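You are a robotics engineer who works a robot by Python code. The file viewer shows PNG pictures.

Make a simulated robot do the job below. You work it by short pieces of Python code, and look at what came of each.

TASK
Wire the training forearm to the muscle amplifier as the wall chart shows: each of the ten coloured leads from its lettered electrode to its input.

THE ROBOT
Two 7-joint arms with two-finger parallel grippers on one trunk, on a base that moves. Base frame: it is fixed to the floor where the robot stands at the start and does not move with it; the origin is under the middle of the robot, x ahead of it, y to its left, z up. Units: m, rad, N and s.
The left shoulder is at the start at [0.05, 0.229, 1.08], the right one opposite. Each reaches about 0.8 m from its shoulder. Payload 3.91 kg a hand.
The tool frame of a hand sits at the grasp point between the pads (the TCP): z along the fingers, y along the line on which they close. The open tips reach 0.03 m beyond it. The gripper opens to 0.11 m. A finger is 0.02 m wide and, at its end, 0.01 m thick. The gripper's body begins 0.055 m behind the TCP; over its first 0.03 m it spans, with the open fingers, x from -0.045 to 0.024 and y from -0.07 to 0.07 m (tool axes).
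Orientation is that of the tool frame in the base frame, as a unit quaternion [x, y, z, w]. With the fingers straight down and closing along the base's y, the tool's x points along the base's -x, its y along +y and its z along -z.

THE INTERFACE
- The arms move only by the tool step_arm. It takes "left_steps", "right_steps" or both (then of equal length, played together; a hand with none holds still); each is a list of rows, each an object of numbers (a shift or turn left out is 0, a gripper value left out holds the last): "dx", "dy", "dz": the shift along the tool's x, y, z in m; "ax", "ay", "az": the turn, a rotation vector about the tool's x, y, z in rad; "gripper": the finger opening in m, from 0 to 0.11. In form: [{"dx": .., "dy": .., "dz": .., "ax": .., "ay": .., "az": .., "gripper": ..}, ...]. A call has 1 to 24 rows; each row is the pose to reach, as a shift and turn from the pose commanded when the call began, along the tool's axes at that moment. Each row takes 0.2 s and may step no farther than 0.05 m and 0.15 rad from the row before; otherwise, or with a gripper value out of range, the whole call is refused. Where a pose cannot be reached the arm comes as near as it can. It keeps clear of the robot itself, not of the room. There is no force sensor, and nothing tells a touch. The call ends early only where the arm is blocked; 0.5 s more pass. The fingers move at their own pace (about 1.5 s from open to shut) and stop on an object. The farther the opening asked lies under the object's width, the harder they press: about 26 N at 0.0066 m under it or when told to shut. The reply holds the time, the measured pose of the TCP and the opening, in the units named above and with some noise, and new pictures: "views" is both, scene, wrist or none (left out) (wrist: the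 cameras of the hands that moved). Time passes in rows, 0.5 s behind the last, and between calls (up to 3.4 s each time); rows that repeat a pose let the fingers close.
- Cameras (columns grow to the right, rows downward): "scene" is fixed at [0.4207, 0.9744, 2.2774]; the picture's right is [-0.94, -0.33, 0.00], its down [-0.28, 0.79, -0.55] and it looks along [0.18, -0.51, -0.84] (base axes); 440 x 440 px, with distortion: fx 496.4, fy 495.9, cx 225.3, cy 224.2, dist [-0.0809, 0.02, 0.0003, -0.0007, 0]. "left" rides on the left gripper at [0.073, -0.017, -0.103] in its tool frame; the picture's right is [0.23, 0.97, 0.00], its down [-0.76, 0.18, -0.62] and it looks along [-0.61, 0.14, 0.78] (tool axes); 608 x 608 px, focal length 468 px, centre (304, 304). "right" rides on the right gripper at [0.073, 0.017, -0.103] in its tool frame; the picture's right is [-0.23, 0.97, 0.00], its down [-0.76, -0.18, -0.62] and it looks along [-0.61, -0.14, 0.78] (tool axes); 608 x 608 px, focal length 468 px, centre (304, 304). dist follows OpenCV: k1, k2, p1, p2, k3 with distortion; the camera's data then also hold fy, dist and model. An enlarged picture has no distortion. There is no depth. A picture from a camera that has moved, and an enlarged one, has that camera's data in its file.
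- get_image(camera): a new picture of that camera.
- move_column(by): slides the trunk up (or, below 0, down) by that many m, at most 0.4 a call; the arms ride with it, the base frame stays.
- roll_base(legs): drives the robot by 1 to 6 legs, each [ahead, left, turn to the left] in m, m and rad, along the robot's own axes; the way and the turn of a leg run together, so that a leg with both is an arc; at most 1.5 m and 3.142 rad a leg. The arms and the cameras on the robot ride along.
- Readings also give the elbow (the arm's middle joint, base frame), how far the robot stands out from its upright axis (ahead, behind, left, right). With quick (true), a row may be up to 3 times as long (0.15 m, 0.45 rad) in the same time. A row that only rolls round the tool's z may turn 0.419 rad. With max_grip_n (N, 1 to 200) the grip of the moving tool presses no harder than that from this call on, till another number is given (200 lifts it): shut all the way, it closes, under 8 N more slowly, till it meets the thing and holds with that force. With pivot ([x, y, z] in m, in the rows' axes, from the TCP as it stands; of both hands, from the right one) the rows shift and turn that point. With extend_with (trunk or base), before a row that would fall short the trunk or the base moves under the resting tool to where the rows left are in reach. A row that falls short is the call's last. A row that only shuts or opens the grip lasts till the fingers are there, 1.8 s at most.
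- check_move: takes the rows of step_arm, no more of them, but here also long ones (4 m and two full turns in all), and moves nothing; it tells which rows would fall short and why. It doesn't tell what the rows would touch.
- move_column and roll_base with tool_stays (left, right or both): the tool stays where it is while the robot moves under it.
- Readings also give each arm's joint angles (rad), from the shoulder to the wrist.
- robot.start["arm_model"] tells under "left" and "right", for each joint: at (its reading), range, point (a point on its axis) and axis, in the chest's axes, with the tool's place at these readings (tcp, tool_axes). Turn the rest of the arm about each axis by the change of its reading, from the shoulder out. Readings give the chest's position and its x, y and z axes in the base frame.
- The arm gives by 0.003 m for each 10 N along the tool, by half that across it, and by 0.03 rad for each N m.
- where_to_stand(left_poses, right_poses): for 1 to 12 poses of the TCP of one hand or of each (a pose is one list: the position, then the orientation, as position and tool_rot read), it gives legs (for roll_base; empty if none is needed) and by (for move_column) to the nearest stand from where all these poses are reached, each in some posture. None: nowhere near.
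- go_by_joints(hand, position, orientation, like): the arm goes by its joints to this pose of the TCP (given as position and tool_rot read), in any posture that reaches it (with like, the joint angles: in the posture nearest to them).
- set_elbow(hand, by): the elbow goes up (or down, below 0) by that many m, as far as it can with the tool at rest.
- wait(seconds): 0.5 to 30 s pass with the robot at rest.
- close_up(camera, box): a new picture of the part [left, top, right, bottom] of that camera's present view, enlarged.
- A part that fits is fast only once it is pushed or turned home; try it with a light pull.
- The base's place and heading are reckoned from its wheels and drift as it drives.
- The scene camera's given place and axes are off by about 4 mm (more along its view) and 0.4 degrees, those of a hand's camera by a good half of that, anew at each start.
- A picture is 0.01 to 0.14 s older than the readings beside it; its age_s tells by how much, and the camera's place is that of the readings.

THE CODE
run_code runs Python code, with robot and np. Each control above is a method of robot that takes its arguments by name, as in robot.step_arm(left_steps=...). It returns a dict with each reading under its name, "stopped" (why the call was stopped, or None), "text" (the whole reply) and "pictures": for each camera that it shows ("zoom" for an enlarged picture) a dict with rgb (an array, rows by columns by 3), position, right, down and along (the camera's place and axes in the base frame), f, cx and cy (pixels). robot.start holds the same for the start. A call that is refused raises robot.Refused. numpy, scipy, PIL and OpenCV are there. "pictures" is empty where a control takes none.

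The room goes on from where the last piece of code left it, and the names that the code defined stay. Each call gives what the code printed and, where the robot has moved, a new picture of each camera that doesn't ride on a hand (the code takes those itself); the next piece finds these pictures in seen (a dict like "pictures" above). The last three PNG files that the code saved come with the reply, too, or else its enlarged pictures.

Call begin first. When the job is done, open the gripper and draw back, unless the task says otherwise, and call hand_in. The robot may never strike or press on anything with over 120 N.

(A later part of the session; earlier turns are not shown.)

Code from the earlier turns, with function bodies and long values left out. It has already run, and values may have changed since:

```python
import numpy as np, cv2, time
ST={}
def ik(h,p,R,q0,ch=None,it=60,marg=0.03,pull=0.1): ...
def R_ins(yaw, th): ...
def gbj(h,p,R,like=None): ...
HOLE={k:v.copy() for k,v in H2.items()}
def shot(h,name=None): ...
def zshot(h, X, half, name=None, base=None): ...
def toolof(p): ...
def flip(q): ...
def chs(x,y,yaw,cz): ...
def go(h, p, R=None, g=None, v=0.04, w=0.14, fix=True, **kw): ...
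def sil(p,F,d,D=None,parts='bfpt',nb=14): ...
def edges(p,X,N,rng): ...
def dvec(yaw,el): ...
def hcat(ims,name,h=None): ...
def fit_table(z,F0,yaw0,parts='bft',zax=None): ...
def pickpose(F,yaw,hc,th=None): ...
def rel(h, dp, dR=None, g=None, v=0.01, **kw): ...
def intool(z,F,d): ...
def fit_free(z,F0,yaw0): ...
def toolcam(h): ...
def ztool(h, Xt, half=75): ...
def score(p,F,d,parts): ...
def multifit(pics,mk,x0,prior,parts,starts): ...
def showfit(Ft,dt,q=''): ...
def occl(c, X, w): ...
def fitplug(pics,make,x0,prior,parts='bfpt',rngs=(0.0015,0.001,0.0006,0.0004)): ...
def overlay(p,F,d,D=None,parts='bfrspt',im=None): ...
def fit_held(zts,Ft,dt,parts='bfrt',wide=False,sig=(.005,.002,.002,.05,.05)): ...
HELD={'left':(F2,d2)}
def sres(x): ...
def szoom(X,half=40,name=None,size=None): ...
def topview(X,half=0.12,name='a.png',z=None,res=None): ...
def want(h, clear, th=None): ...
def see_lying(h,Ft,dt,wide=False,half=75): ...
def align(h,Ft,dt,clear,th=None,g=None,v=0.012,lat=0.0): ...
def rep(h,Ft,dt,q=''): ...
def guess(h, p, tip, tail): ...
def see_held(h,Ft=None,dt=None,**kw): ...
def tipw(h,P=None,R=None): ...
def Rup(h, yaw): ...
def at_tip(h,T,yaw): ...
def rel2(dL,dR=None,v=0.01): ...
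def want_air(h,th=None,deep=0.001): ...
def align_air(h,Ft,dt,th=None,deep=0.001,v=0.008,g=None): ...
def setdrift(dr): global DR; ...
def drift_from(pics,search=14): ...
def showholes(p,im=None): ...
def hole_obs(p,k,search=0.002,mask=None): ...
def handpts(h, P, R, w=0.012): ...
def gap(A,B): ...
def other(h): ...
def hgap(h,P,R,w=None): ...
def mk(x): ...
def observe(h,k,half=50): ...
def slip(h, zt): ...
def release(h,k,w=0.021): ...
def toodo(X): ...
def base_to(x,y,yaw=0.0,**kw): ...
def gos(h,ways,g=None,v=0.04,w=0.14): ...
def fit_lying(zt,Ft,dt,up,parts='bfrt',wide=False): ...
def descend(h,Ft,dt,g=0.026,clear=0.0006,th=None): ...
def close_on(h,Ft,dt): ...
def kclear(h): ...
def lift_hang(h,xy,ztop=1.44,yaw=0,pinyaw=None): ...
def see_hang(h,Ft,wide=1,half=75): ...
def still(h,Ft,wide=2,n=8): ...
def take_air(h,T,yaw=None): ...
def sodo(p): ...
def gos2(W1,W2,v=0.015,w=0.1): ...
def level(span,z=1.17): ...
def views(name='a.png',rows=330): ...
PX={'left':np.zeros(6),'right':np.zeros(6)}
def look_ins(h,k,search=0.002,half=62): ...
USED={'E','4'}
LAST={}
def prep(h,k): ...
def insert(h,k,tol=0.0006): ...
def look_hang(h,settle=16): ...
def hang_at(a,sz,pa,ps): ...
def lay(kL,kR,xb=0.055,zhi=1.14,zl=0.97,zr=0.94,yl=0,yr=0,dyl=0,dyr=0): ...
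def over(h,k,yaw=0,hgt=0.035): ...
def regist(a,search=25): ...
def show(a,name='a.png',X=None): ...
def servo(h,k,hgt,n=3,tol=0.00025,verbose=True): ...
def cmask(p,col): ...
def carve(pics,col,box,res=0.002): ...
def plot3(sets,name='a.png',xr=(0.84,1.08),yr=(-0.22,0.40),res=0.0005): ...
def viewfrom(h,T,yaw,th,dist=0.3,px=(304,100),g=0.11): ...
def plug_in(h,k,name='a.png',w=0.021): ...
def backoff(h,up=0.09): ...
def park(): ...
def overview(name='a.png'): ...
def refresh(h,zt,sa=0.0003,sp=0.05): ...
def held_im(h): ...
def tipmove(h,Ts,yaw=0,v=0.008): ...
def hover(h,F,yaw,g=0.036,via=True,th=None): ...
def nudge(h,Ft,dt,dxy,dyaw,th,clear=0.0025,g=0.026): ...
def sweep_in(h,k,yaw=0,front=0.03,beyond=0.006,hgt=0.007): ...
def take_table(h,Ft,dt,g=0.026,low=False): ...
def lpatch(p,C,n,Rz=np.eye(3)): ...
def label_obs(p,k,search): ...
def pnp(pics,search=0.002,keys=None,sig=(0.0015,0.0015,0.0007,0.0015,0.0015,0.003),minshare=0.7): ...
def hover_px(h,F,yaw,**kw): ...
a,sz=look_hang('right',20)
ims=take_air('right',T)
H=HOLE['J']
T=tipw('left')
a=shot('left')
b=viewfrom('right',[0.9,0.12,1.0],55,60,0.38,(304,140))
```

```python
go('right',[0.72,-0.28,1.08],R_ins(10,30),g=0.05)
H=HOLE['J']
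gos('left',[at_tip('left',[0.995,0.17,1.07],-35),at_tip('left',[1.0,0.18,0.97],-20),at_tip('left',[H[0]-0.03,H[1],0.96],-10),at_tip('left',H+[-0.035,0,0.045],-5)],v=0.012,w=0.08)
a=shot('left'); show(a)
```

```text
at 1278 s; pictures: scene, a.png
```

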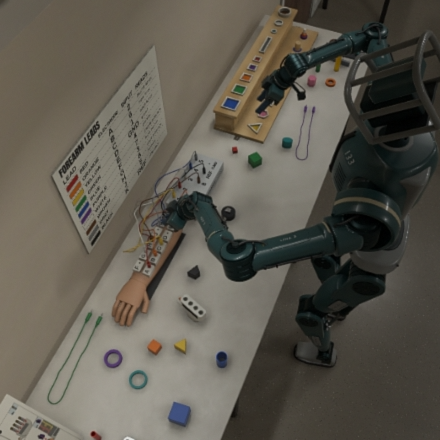

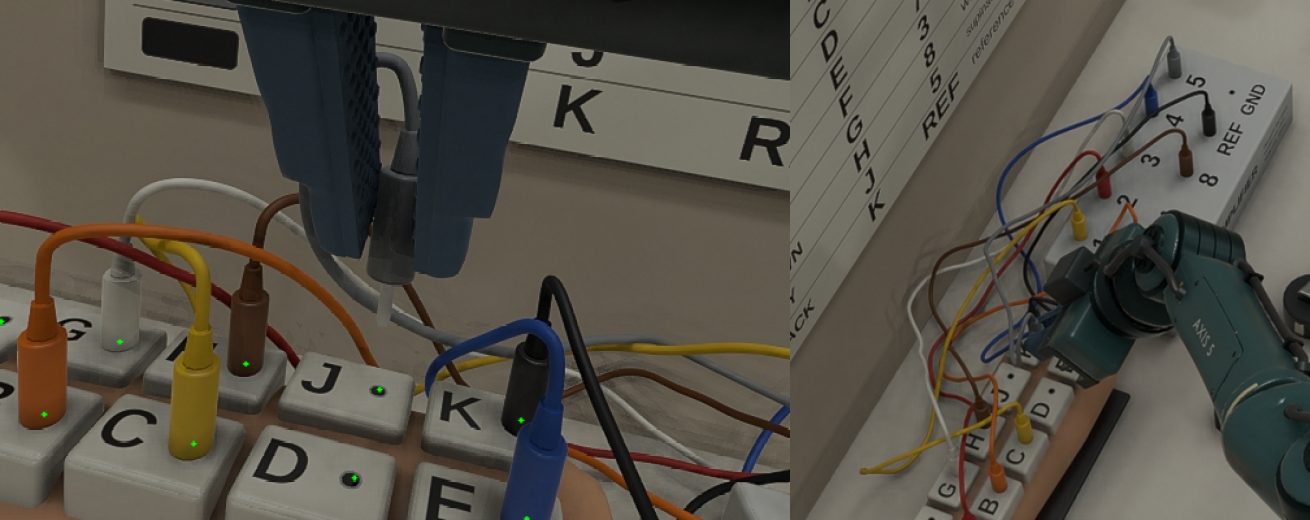

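```python
a=sweep_in('left','J',yaw=-5,front=0.035,beyond=0.004); z=zshot('left',HOLE['J']+[0,0,0.012],80); hcat([showholes(a)[:330][::-1,::-1],z['rgb'][::-1,::-1]],'a.png',400)
```

```text
at 1281 s; pictures: scene, a.png
```

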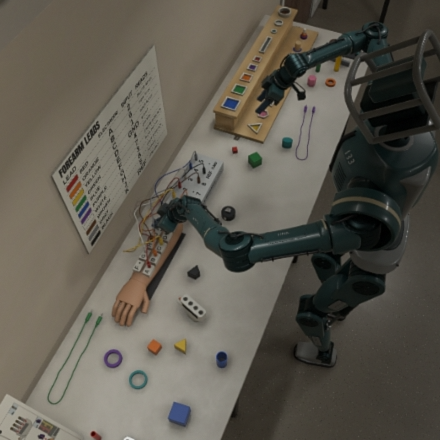

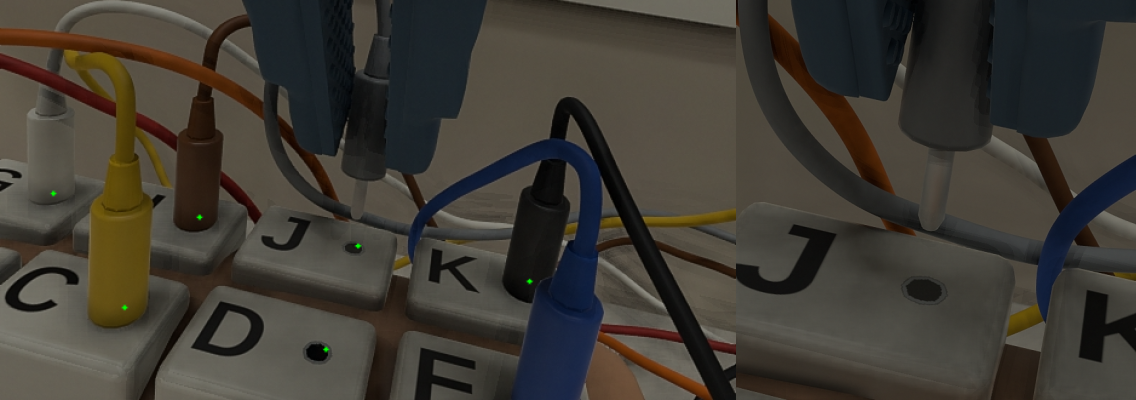

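```python
plug_in('left','J',w=0.019); i1=showholes(shot('left'))[:330][::-1,::-1]; backoff('left'); park(); base_to(0.10,0.02); overview('b.png'); topview([0.58,-0.58],0.09,'c.png')
```

```text
[2.55 0.1  8.14] {'seen': ['D', 'J', "d'", 'Jz'], 'x': array([ 0.76, -1.94,  0.24, -0.49, -0.91,  6.2 ]), 'rms': 1.05}
left refresh ax 0.01 lat 0.07 side 0.29 pivot 2.69 {'inl': 0.97, 'med': 0.012, 'n': 31}
J start [-0.2  0.2  2.4] | -3.1>-1.6 (0.1,0.3) n4 s0.0 | -8.1>-6.8 (-0.2,0.0) n3 s0.1 | -13.1>-8.5 (-0.1,-0.0) n4 s-0.1 | -16.1>-9.6 (-0.4,-0.0) n4 s-0.0 | -19.1>-9.9 (-0.1,-0.0) n4 s0.0 | -22.1>-13.8 (-0.0,-0.0) n3 s0.1 | -23.7>-13.8 (0.1,-0.0) n4 s0.1 | pull -14.0
at 1302 s; pictures: scene, a.png, b.png, c.png
```

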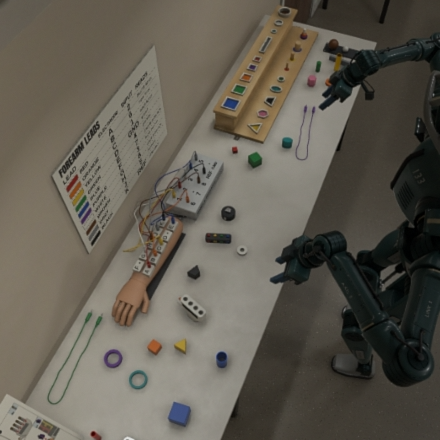

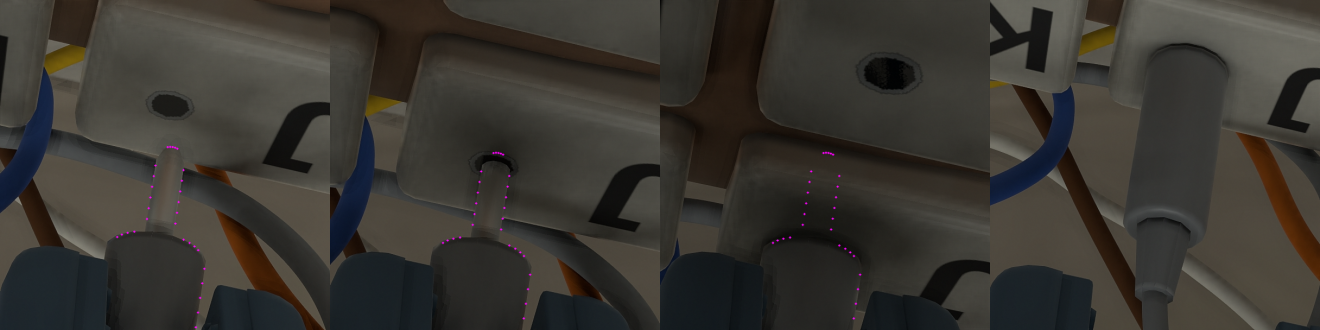

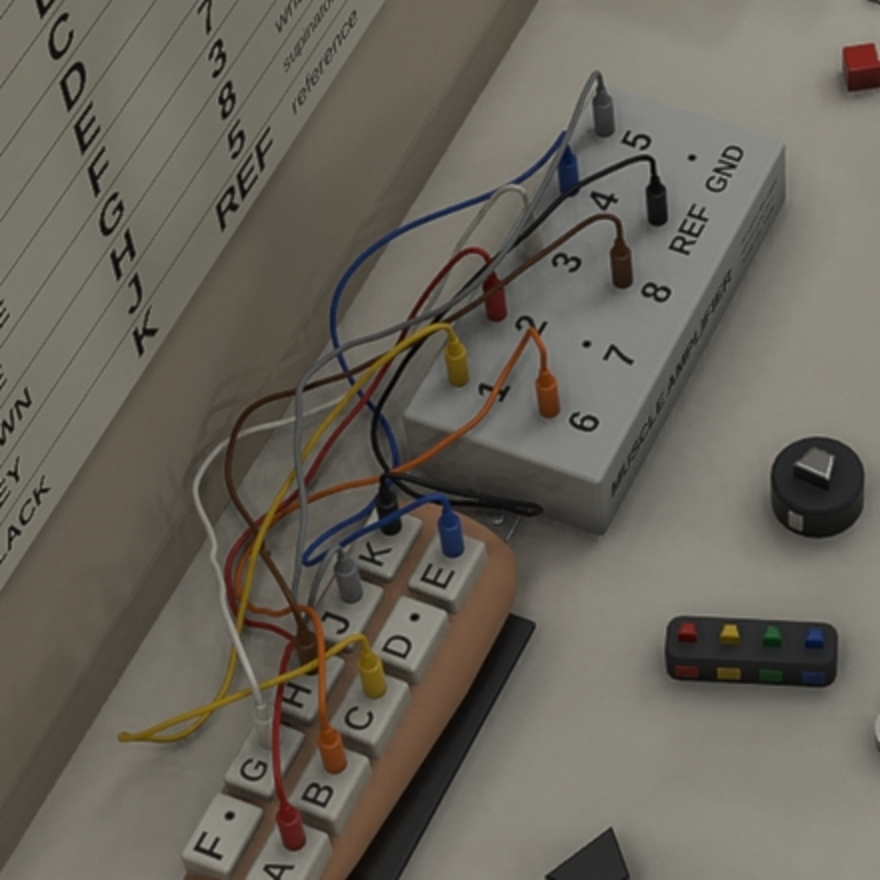

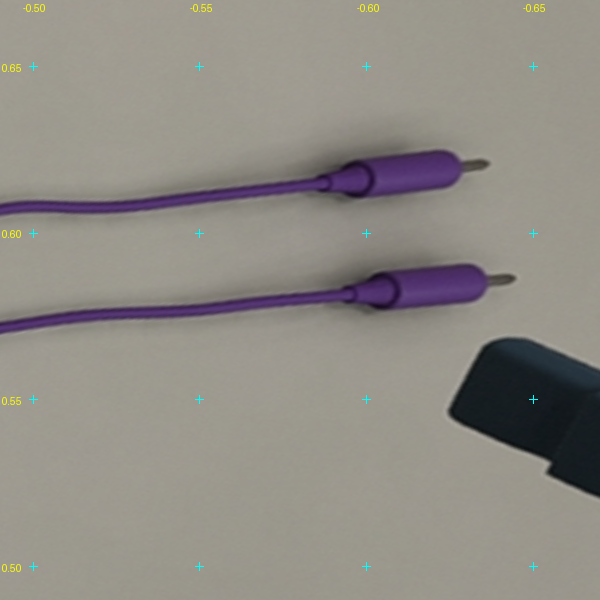

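```python
import inspect
overview('a.png')
```

```text
at 1302 s; pictures: a.png
```

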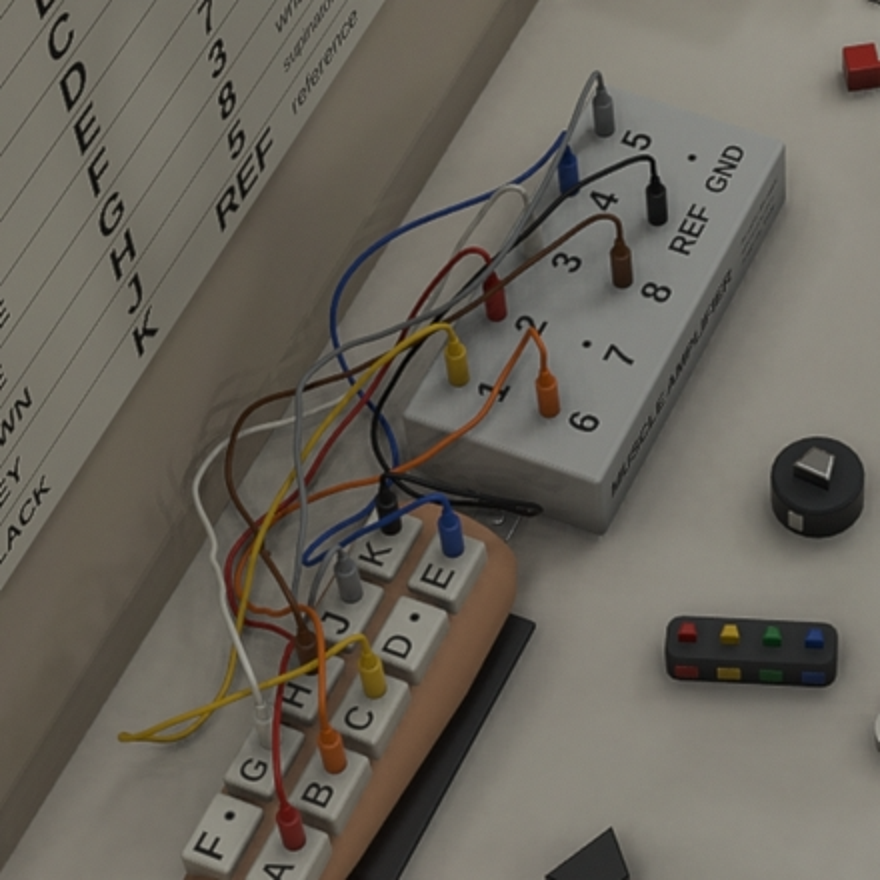

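```python
topview([0.62,-0.5],0.22,'a.png')
show(robot.get_image(camera='scene')['pictures']['scene'],'b.png')
print(ST['robot x, y, heading'])
```

```text
[0.1098, 0.0216, 0.012]
at 1302 s; pictures: a.png, b.png
```

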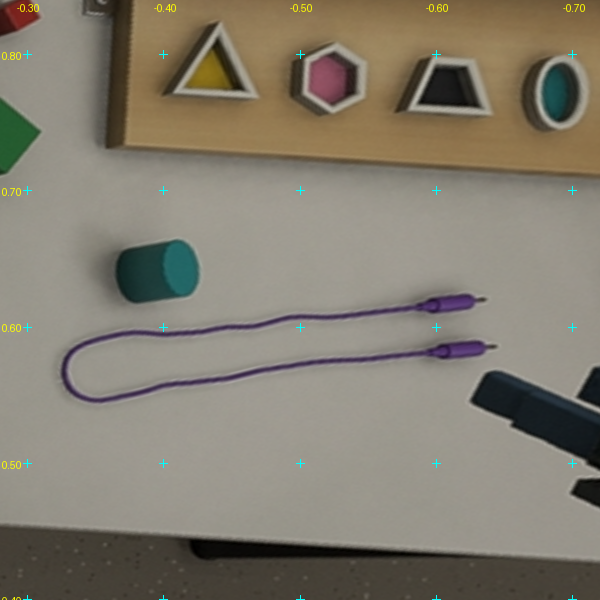

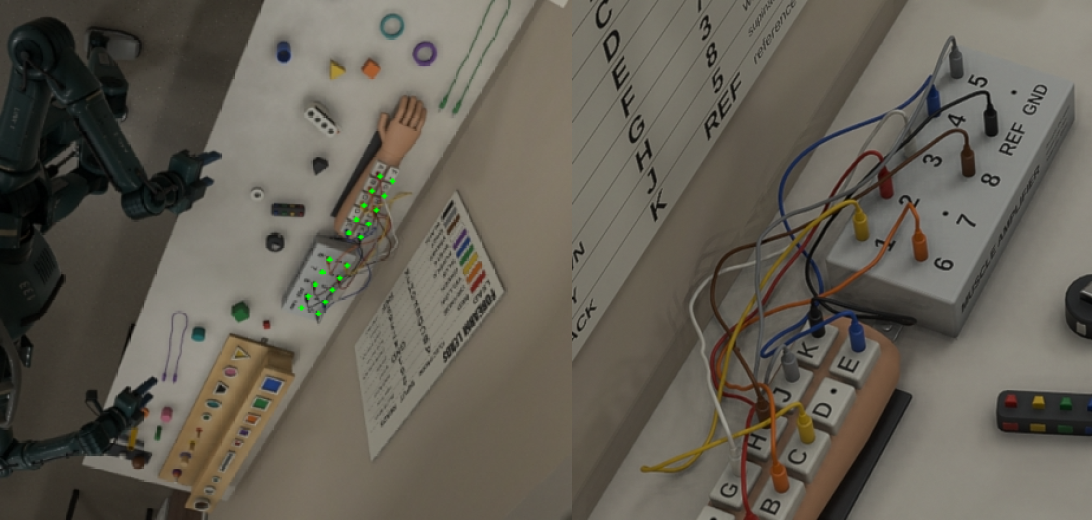

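```python
base_to(0.11,-0.37); base_to(0.16,-0.37)
r=hover_px('right',[0.585,-0.6315],-84)
if r:
    Ft,dt,q,zt=r; hcat([overlay(zt,Ft,dt),shot('right')['rgb']],'a.png')
```

```text
{'inl': 0.36, 'med': 0.065, 'n': 45, 'rb': np.float64(-0.0)}
poor fit at hover
at 1312 s; pictures: scene, a.png
```

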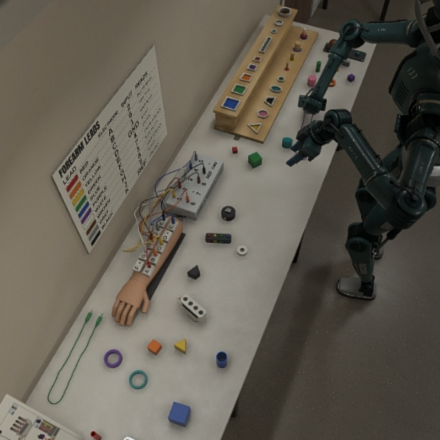

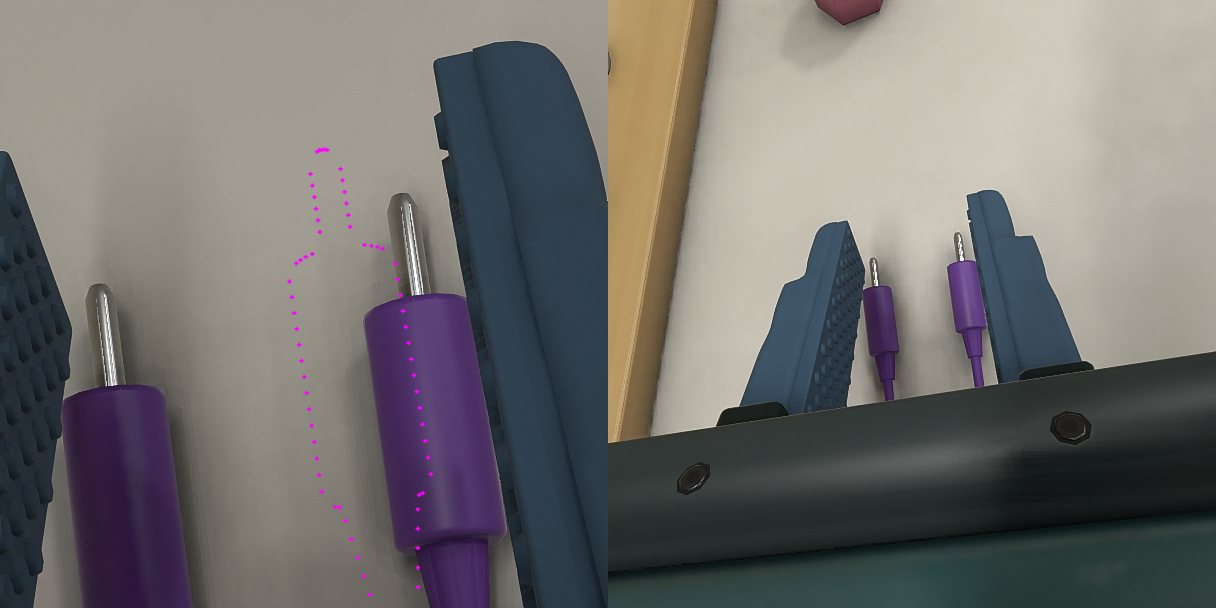

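```python
h='right'; a=shot(h); Ft,dt=guess(h,a,(350,233),(363,331)); Ft,dt,q,zt=see_lying(h,Ft,dt,True,85); print(q,Ft,dt)
hcat([overlay(zt,Ft,dt),a['rgb']],'a.png')
```

```text
F [ 0.5741 -0.6311  0.7668] yaw -86.52363287694563
{'inl': 1.0, 'med': 0.056, 'n': 43, 'rb': np.float64(0.017)} [-0.031   0.0116  0.0531] [0.6094 0.0162 0.7927]
at 1312 s; pictures: a.png
```

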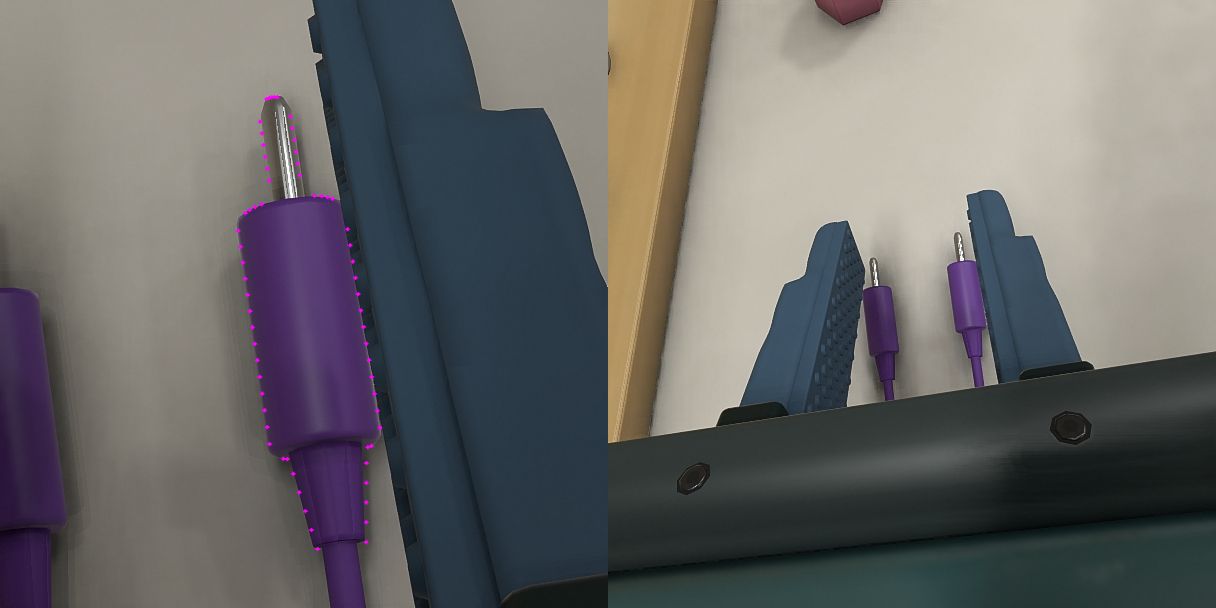

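```python
ims=take_table('right',Ft,dt,g=0.024); hcat(ims+[shot('right')['rgb']],'a.png',500)
```

```text
depth scale 0.9982 kin -1.6
clear 0.10 along 0.00 lat -0.02 yaw -0.15 {'inl': 1.0, 'med': 0.031, 'n': 45, 'rb': np.float64(0.061)}
width 0.0102
right refresh ax 0.06 lat -0.29 side -0.03 pivot 0.07 {'inl': 0.96, 'med': 0.01, 'n': 25}
at 1317 s; pictures: scene, a.png
```

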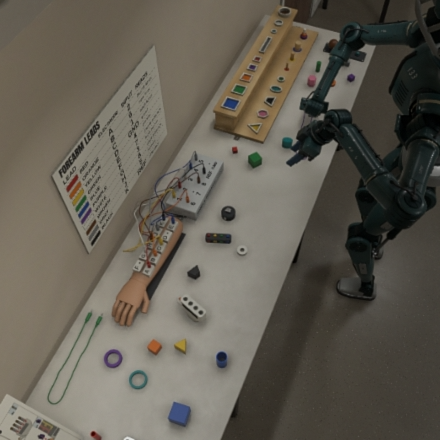

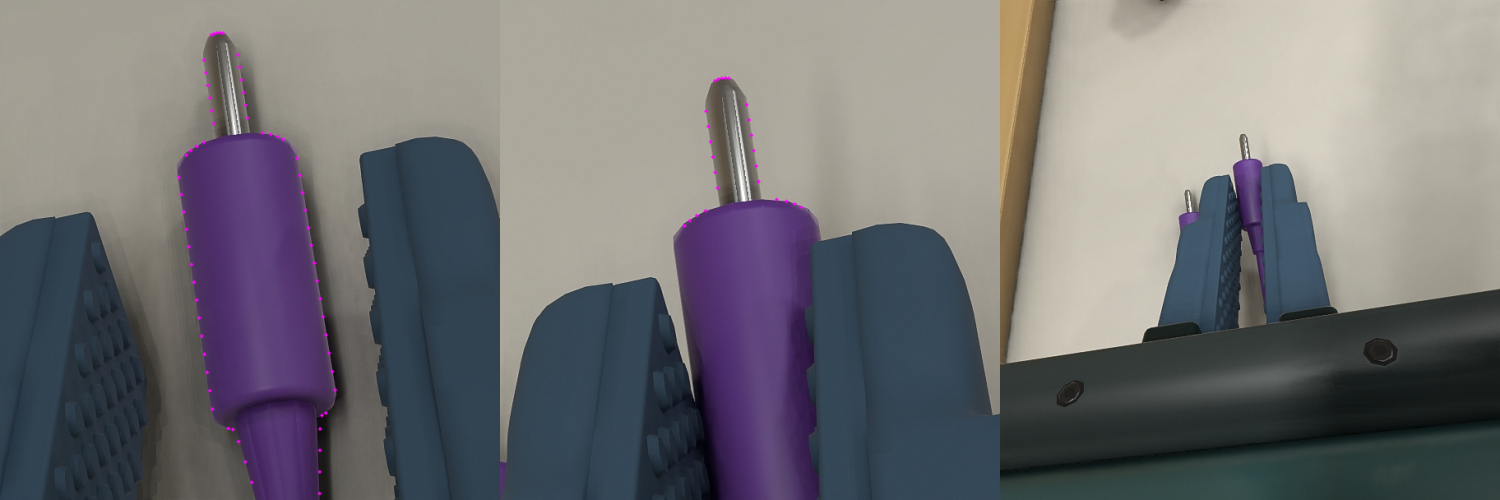

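```python
lift_hang('right',np.array([0.58,-0.53]))
a,sz=look_hang('left',settle=20)
```

```text
Traceback (most recent call last):
  File "code145", line 2, in <module>
    a,sz=look_hang('left',settle=20)
         ~~~~~~~~~^^^^^^^^^^^^^^^^^^
  File "code83", line 5, in look_hang
    go(h,P,R,g=0.1); upd(robot.wait(seconds=settle))
    ~~^^^^^^^^^^^^^
  File "code23", line 7, in go
    if 'every row' not in c: raise RuntimeError(c)
                             ^^^^^^^^^^^^^^^^^^^^^
RuntimeError: left hand would fall short: row 1 (row 1: joint 4 at its end (1 is at the shoulder); short by 0.345 m and 0.349 rad; another posture of the arm reaches the last pose; with extend_with the robot looks for a place from which the rows are in reach)
at 1327 s; pictures: scene
```

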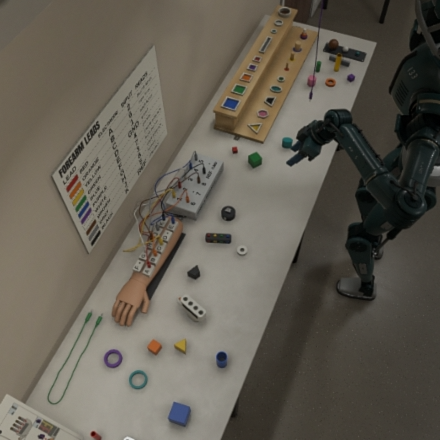

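```python
print({k:v for k,v in ST.items() if k not in('pictures','text','arm_model')})
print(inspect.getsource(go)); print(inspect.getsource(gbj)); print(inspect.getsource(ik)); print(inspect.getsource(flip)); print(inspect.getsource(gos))
print([j['range'] for j in robot.start['arm_model']['left']['joints']] if 'joints' in robot.start['arm_model']['left'] else robot.start['arm_model']['left'])
print(tipw('right'))
```

```text
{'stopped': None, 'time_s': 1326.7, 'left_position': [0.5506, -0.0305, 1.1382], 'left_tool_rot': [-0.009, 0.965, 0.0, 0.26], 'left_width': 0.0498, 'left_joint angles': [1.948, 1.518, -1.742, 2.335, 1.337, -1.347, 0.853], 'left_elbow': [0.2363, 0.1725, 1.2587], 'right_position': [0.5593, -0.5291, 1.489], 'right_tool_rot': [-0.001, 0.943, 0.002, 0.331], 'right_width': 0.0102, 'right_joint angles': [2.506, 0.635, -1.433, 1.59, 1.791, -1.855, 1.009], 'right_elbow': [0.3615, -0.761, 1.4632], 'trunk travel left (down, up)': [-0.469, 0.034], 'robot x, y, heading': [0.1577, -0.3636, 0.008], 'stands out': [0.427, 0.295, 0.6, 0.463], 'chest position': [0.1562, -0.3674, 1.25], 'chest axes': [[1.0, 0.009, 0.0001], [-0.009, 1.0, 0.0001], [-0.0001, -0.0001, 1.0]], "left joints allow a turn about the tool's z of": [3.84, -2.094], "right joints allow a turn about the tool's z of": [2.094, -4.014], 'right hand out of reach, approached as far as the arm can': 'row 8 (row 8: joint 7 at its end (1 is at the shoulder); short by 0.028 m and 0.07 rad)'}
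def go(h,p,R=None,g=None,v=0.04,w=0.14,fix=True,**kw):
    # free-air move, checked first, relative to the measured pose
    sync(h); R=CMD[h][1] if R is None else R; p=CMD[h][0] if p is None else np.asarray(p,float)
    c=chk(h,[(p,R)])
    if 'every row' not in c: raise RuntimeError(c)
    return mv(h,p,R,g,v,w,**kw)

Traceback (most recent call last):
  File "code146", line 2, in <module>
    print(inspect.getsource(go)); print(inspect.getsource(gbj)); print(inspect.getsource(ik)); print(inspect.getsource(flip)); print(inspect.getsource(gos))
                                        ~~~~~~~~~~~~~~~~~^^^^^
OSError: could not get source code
at 1327 s; pictures: none, as the robot has not moved
```

```python
base_to(0.09,-0.42,tool_stays='both')
print(ST['robot x, y, heading'],ST['left_joint angles'],tipw('right'),ST['left_position'])
a,sz=look_hang('left',settle=18)
```

```text
[0.0913, -0.4223, 0.016] [1.894, 1.44, -1.735, 2.011, 1.382, -1.253, 0.613] [ 0.5792 -0.5294  1.4393] [0.5498, -0.0284, 1.1396]
at 1354 s; pictures: scene, a.png
```

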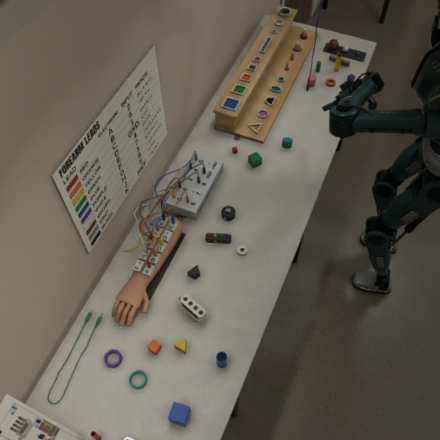

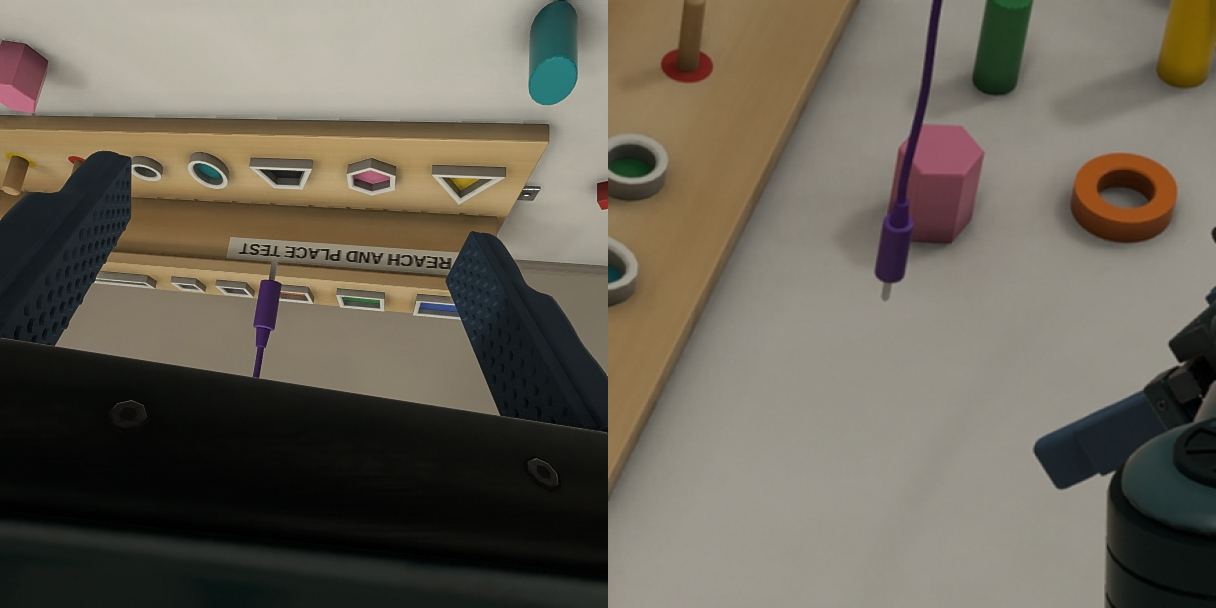

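```python
T=hang_at(a,sz,(274,262),(885,300))
ims=take_air('left',T); hcat(ims,'a.png',450)
```

```text
[ 0.6171 -0.5362  0.9307] [0.0029, 0.0029]
F [-11.22  -1.15  56.52] theta 37.99 side 0.22 tip [-2.91 -1.1  67.16] {'inl': 1.0, 'med': 0.021, 'n': 45, 'rb': 0.037}
F [ 7.4  -0.45 40.68] theta 38.01 side 0.32 tip [15.72 -0.37 51.32] {'inl': 1.0, 'med': 0.024, 'n': 45, 'rb': 0.049}
width 0.0106
left refresh ax 0.01 lat 0.32 side -0.07 pivot 0.32 {'inl': 1.0, 'med': 0.045, 'n': 31}
at 1360 s; pictures: scene, a.png
```

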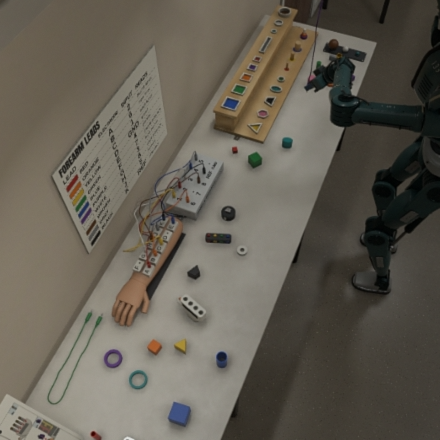

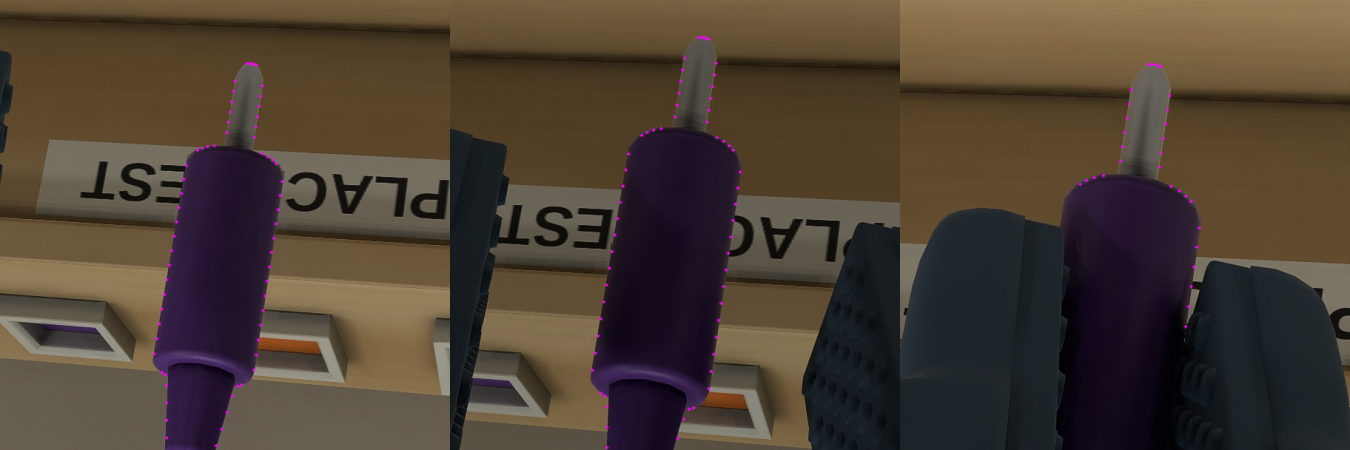

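```python
level(0.345,1.18)
base_to(0.11,0.15); base_to(0.28,0.15)
print(ST['robot x, y, heading'],tipw('left'),tipw('right'),ST['left_joint angles'],ST['right_joint angles'])
p=szoom([0.8,0.15,1.0],110,'a.png',880)
```

```text
[0.2808, 0.149, 0.009] [0.7413 0.3206 1.1794] [ 0.741  -0.0219  1.1807] [1.932, 0.88, -1.477, 2.196, 1.333, -1.56, 1.302] [2.112, 0.901, -1.674, 2.225, 1.377, -1.459, 1.346]
at 1374 s; pictures: scene, a.png
```

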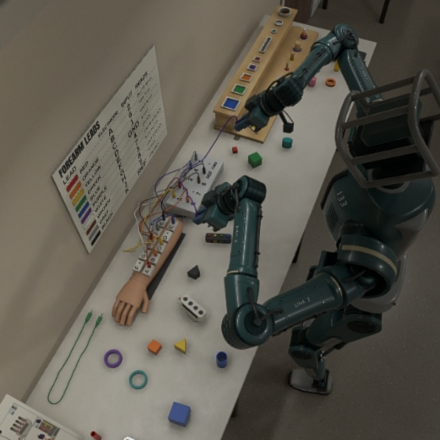

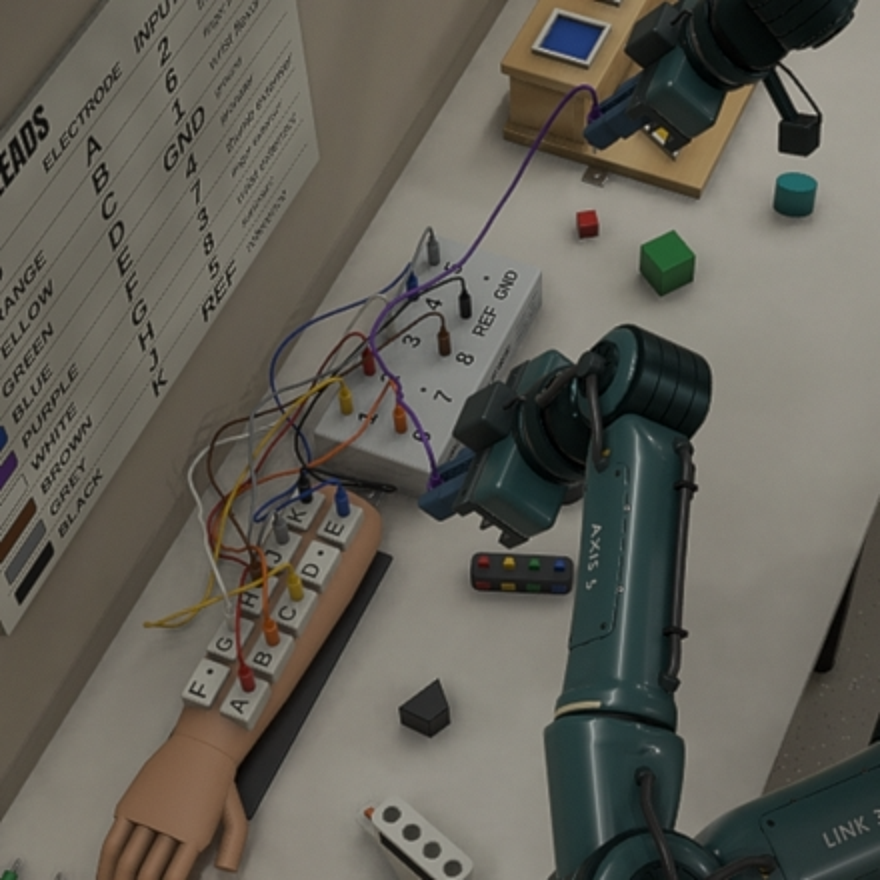

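```python
lay('F','7',zhi=1.16,xb=0.06,zl=0.98,zr=0.95,yl=-30)
a=shot('right'); b=shot('left'); p=szoom([0.93,0.15,0.88],70,None,608)
hcat([b['rgb'],p['rgb'],a['rgb']],'a.png',608)
```

```text
at 1387 s; pictures: scene, a.png
```

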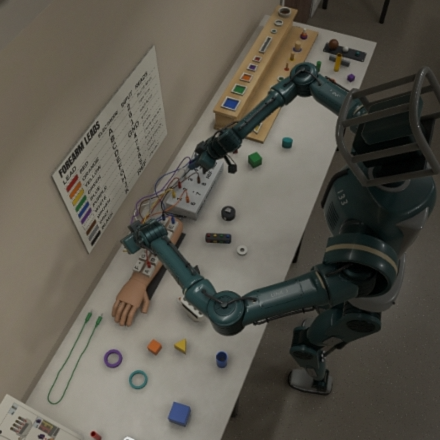

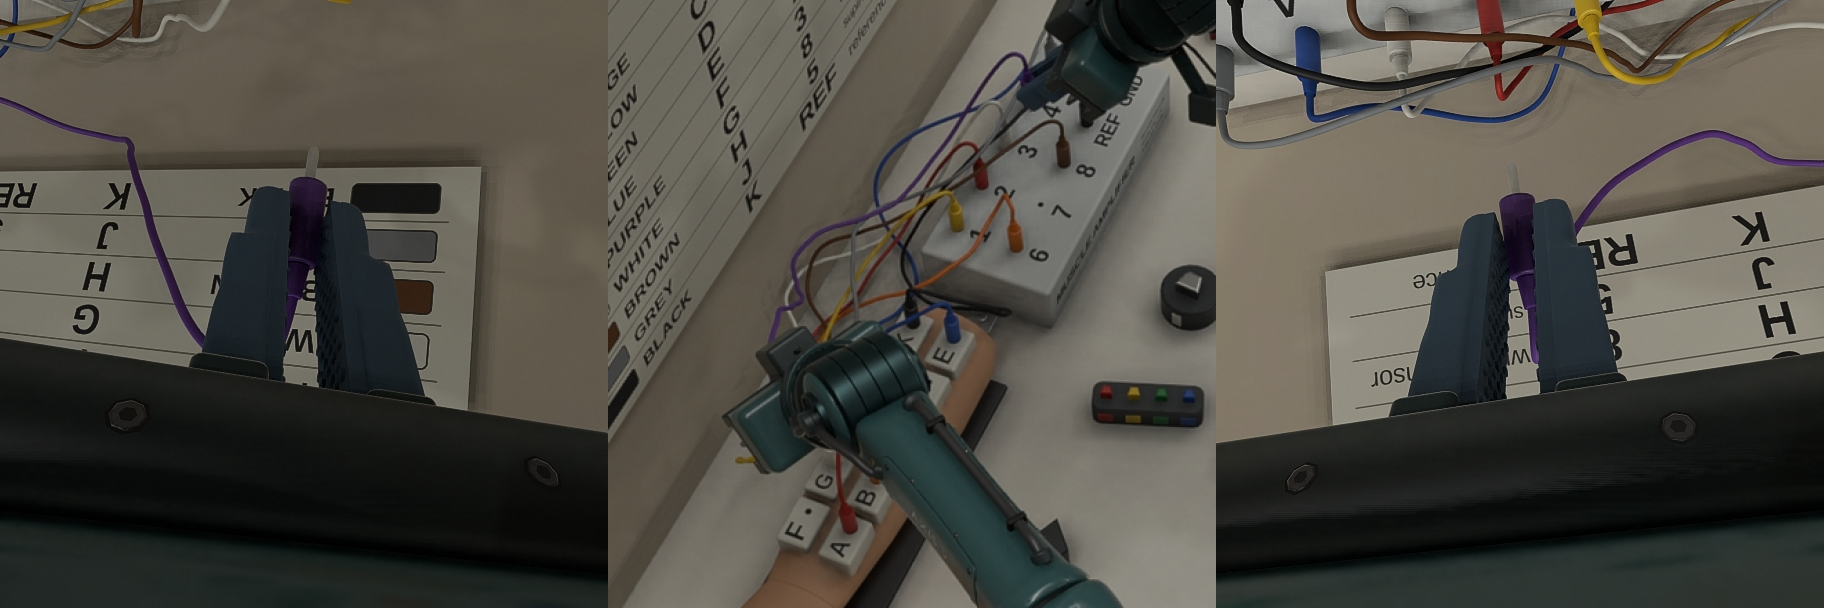

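```python
a=over('right','7',0,0.04); show(a,'a.png')
```

```text
at 1390 s; pictures: scene, a.png
```

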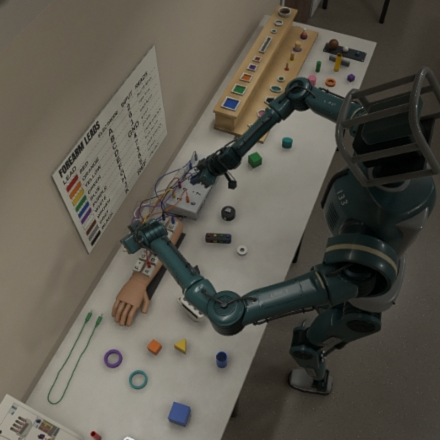

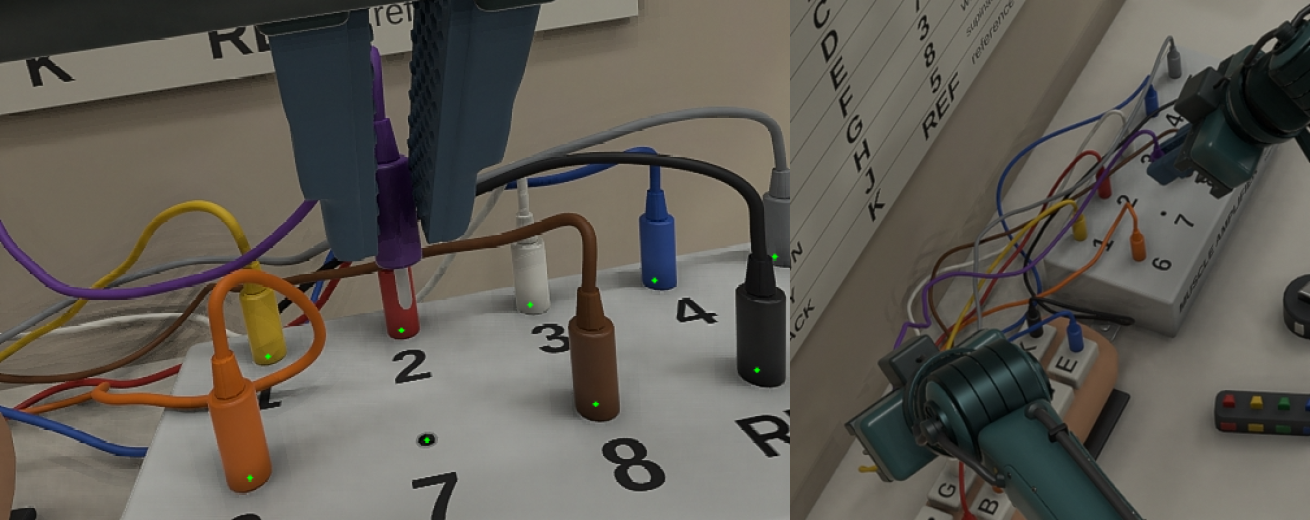

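```python
regist(a,20)
a=over('right','7',0,0.012); regist(a,12)
plug_in('right','7')
```

```text
drift [ 0.0076 -0.0151 -0.0059] ['7'] rms 0.0
drift [ 0.0066 -0.0154 -0.0059] ['7'] rms 0.0
[-0.04  0.69 12.  ] {'seen': ['7', "4'", "6'", "7'", "8'", '7z'], 'x': array([-0.45, -1.36,  0.23, -2.61,  0.1 , 11.58]), 'rms': 0.97}
right refresh ax 0.12 lat 0.10 side -0.18 pivot 0.31 {'inl': 0.96, 'med': 0.026, 'n': 25}
Traceback (most recent call last):
  File "code152", line 3, in <module>
    plug_in('right','7')
    ~~~~~~~^^^^^^^^^^^^^
  File "code91", line 3, in plug_in
    i0=prep(h,k); ims=insert(h,k); ims.append(release(h,k,w)); USED.add(k); hcat([i0]+ims[1:],name,330)
                      ~~~~~~^^^^^
  File "code79", line 3, in insert
    e,z,zt=servo(h,k,0.0022,n=4,tol=tol,verbose=False); log=['start %s'%np.round(e*1000,1)]; ims=[overlay(zt,*HELD[h])]
           ~~~~~^^^^^^^^^^^^^^^^^^^^^^^^^^^^^^^^^^^^^^
  File "code86", line 7, in servo
    if not info: hcat([showholes(LAST[h][0]),overlay(zt,*HELD[h])],'a.png'); raise RuntimeError('no holes seen')
                                                                             ^^^^^^^^^^^^^^^^^^^^^^^^^^^^^^^^^^^
RuntimeError: no holes seen
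at 1393 s; pictures: scene, a.png
```

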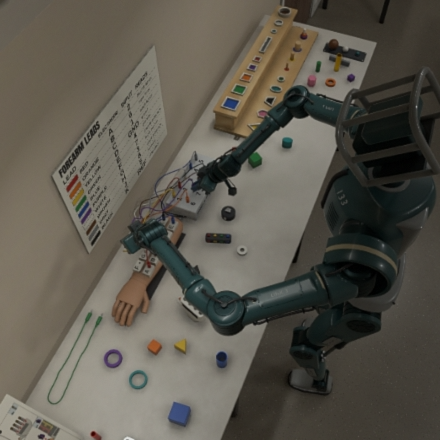

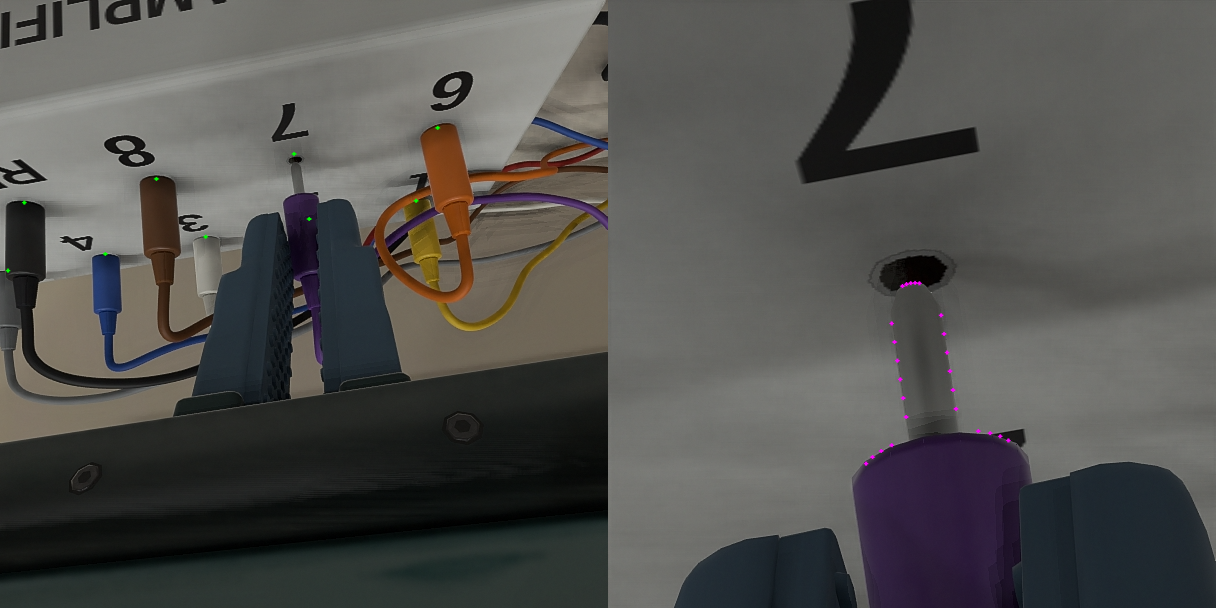

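```python
print(PX)
e,dw,z,zt,info=look_ins('right','7',0.005); print(e*1000,info)
hcat([showholes(LAST['right'][0]),overlay(zt,*HELD['right'])],'a.png')
```

```text
{'left': array([ 0.0013, -0.0028,  0.0005, -0.0008, -0.001 ,  0.0132]), 'right': array([-0.0004, -0.0014,  0.0009, -0.0031,  0.0003,  0.0129])}
[-0.4987 -0.2206  1.4252] {'seen': ["4'", "6'", "7'", "8'", '7z'], 'x': array([-0.65, -0.16, -1.48,  0.72,  1.67,  0.41]), 'rms': 0.69}
at 1393 s; pictures: a.png
```

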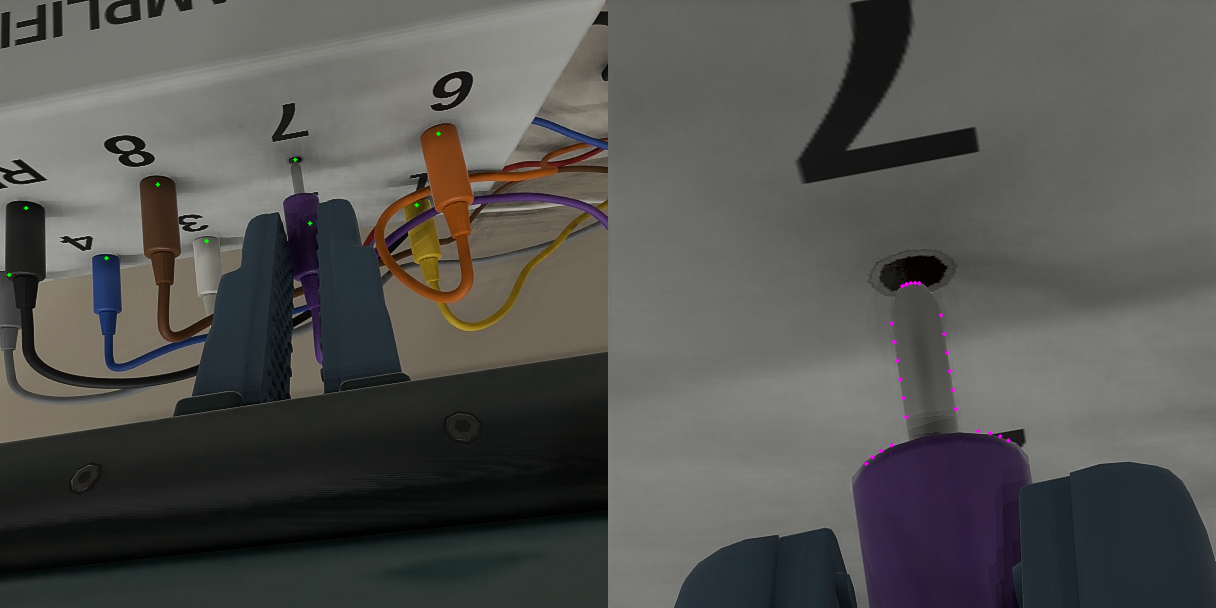

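```python
h,k='right','7'
print(look_ins(h,k,0.005)[0]*1000)
ims=insert(h,k); ims.append(release(h,k,0.021)); USED.add(k); hcat(ims,'a.png',380)
```

```text
[-0.4725 -0.2278  1.3929]
7 start [-0.1  0.2  2.3] | -3.2>-4.5 (1.3,-0.0) n0 s-0.1 | -8.2>-7.6 (0.7,-0.4) n0 s-0.1 | -11.2>-9.7 (-0.1,0.1) n0 s-0.1 | -14.2>-10.9 (0.1,-0.9) n0 s-0.1 | -17.2>-13.7 (-0.0,0.8) n0 s-0.1 | -18.8>-14.4 (-1.4,-0.4) n0 s-0.0 | -20.4>-16.0 (0.2,0.0) n0 s-0.1 | -22.0>-16.8 (0.8,1.1) n0 s-0.1 | -23.6>-16.0 (0.3,-0.4) n0 s-0.1 | pull -16.8
at 1403 s; pictures: scene, a.png
```

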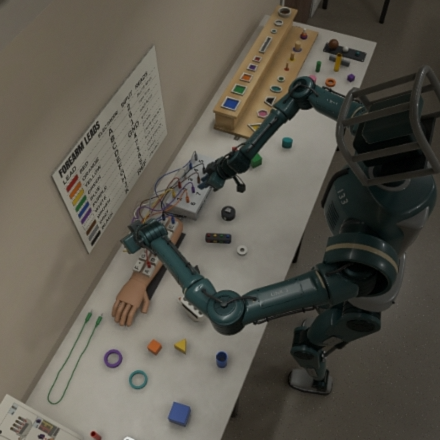

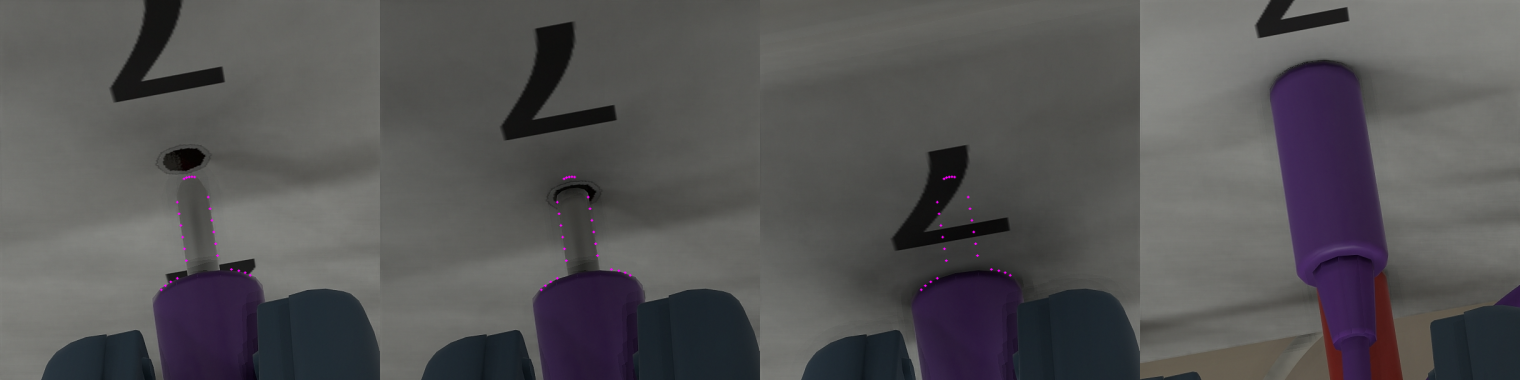

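```python
backoff('right')
T=tipw('left'); gos('left',[at_tip('left',[HOLE['F'][0],HOLE['F'][1]+0.01,T[2]],-52)],v=0.012,w=0.08)
a=over('left','F',-52,0.07); show(a,'a.png')
```

```text
at 1408 s; pictures: scene, a.png
```

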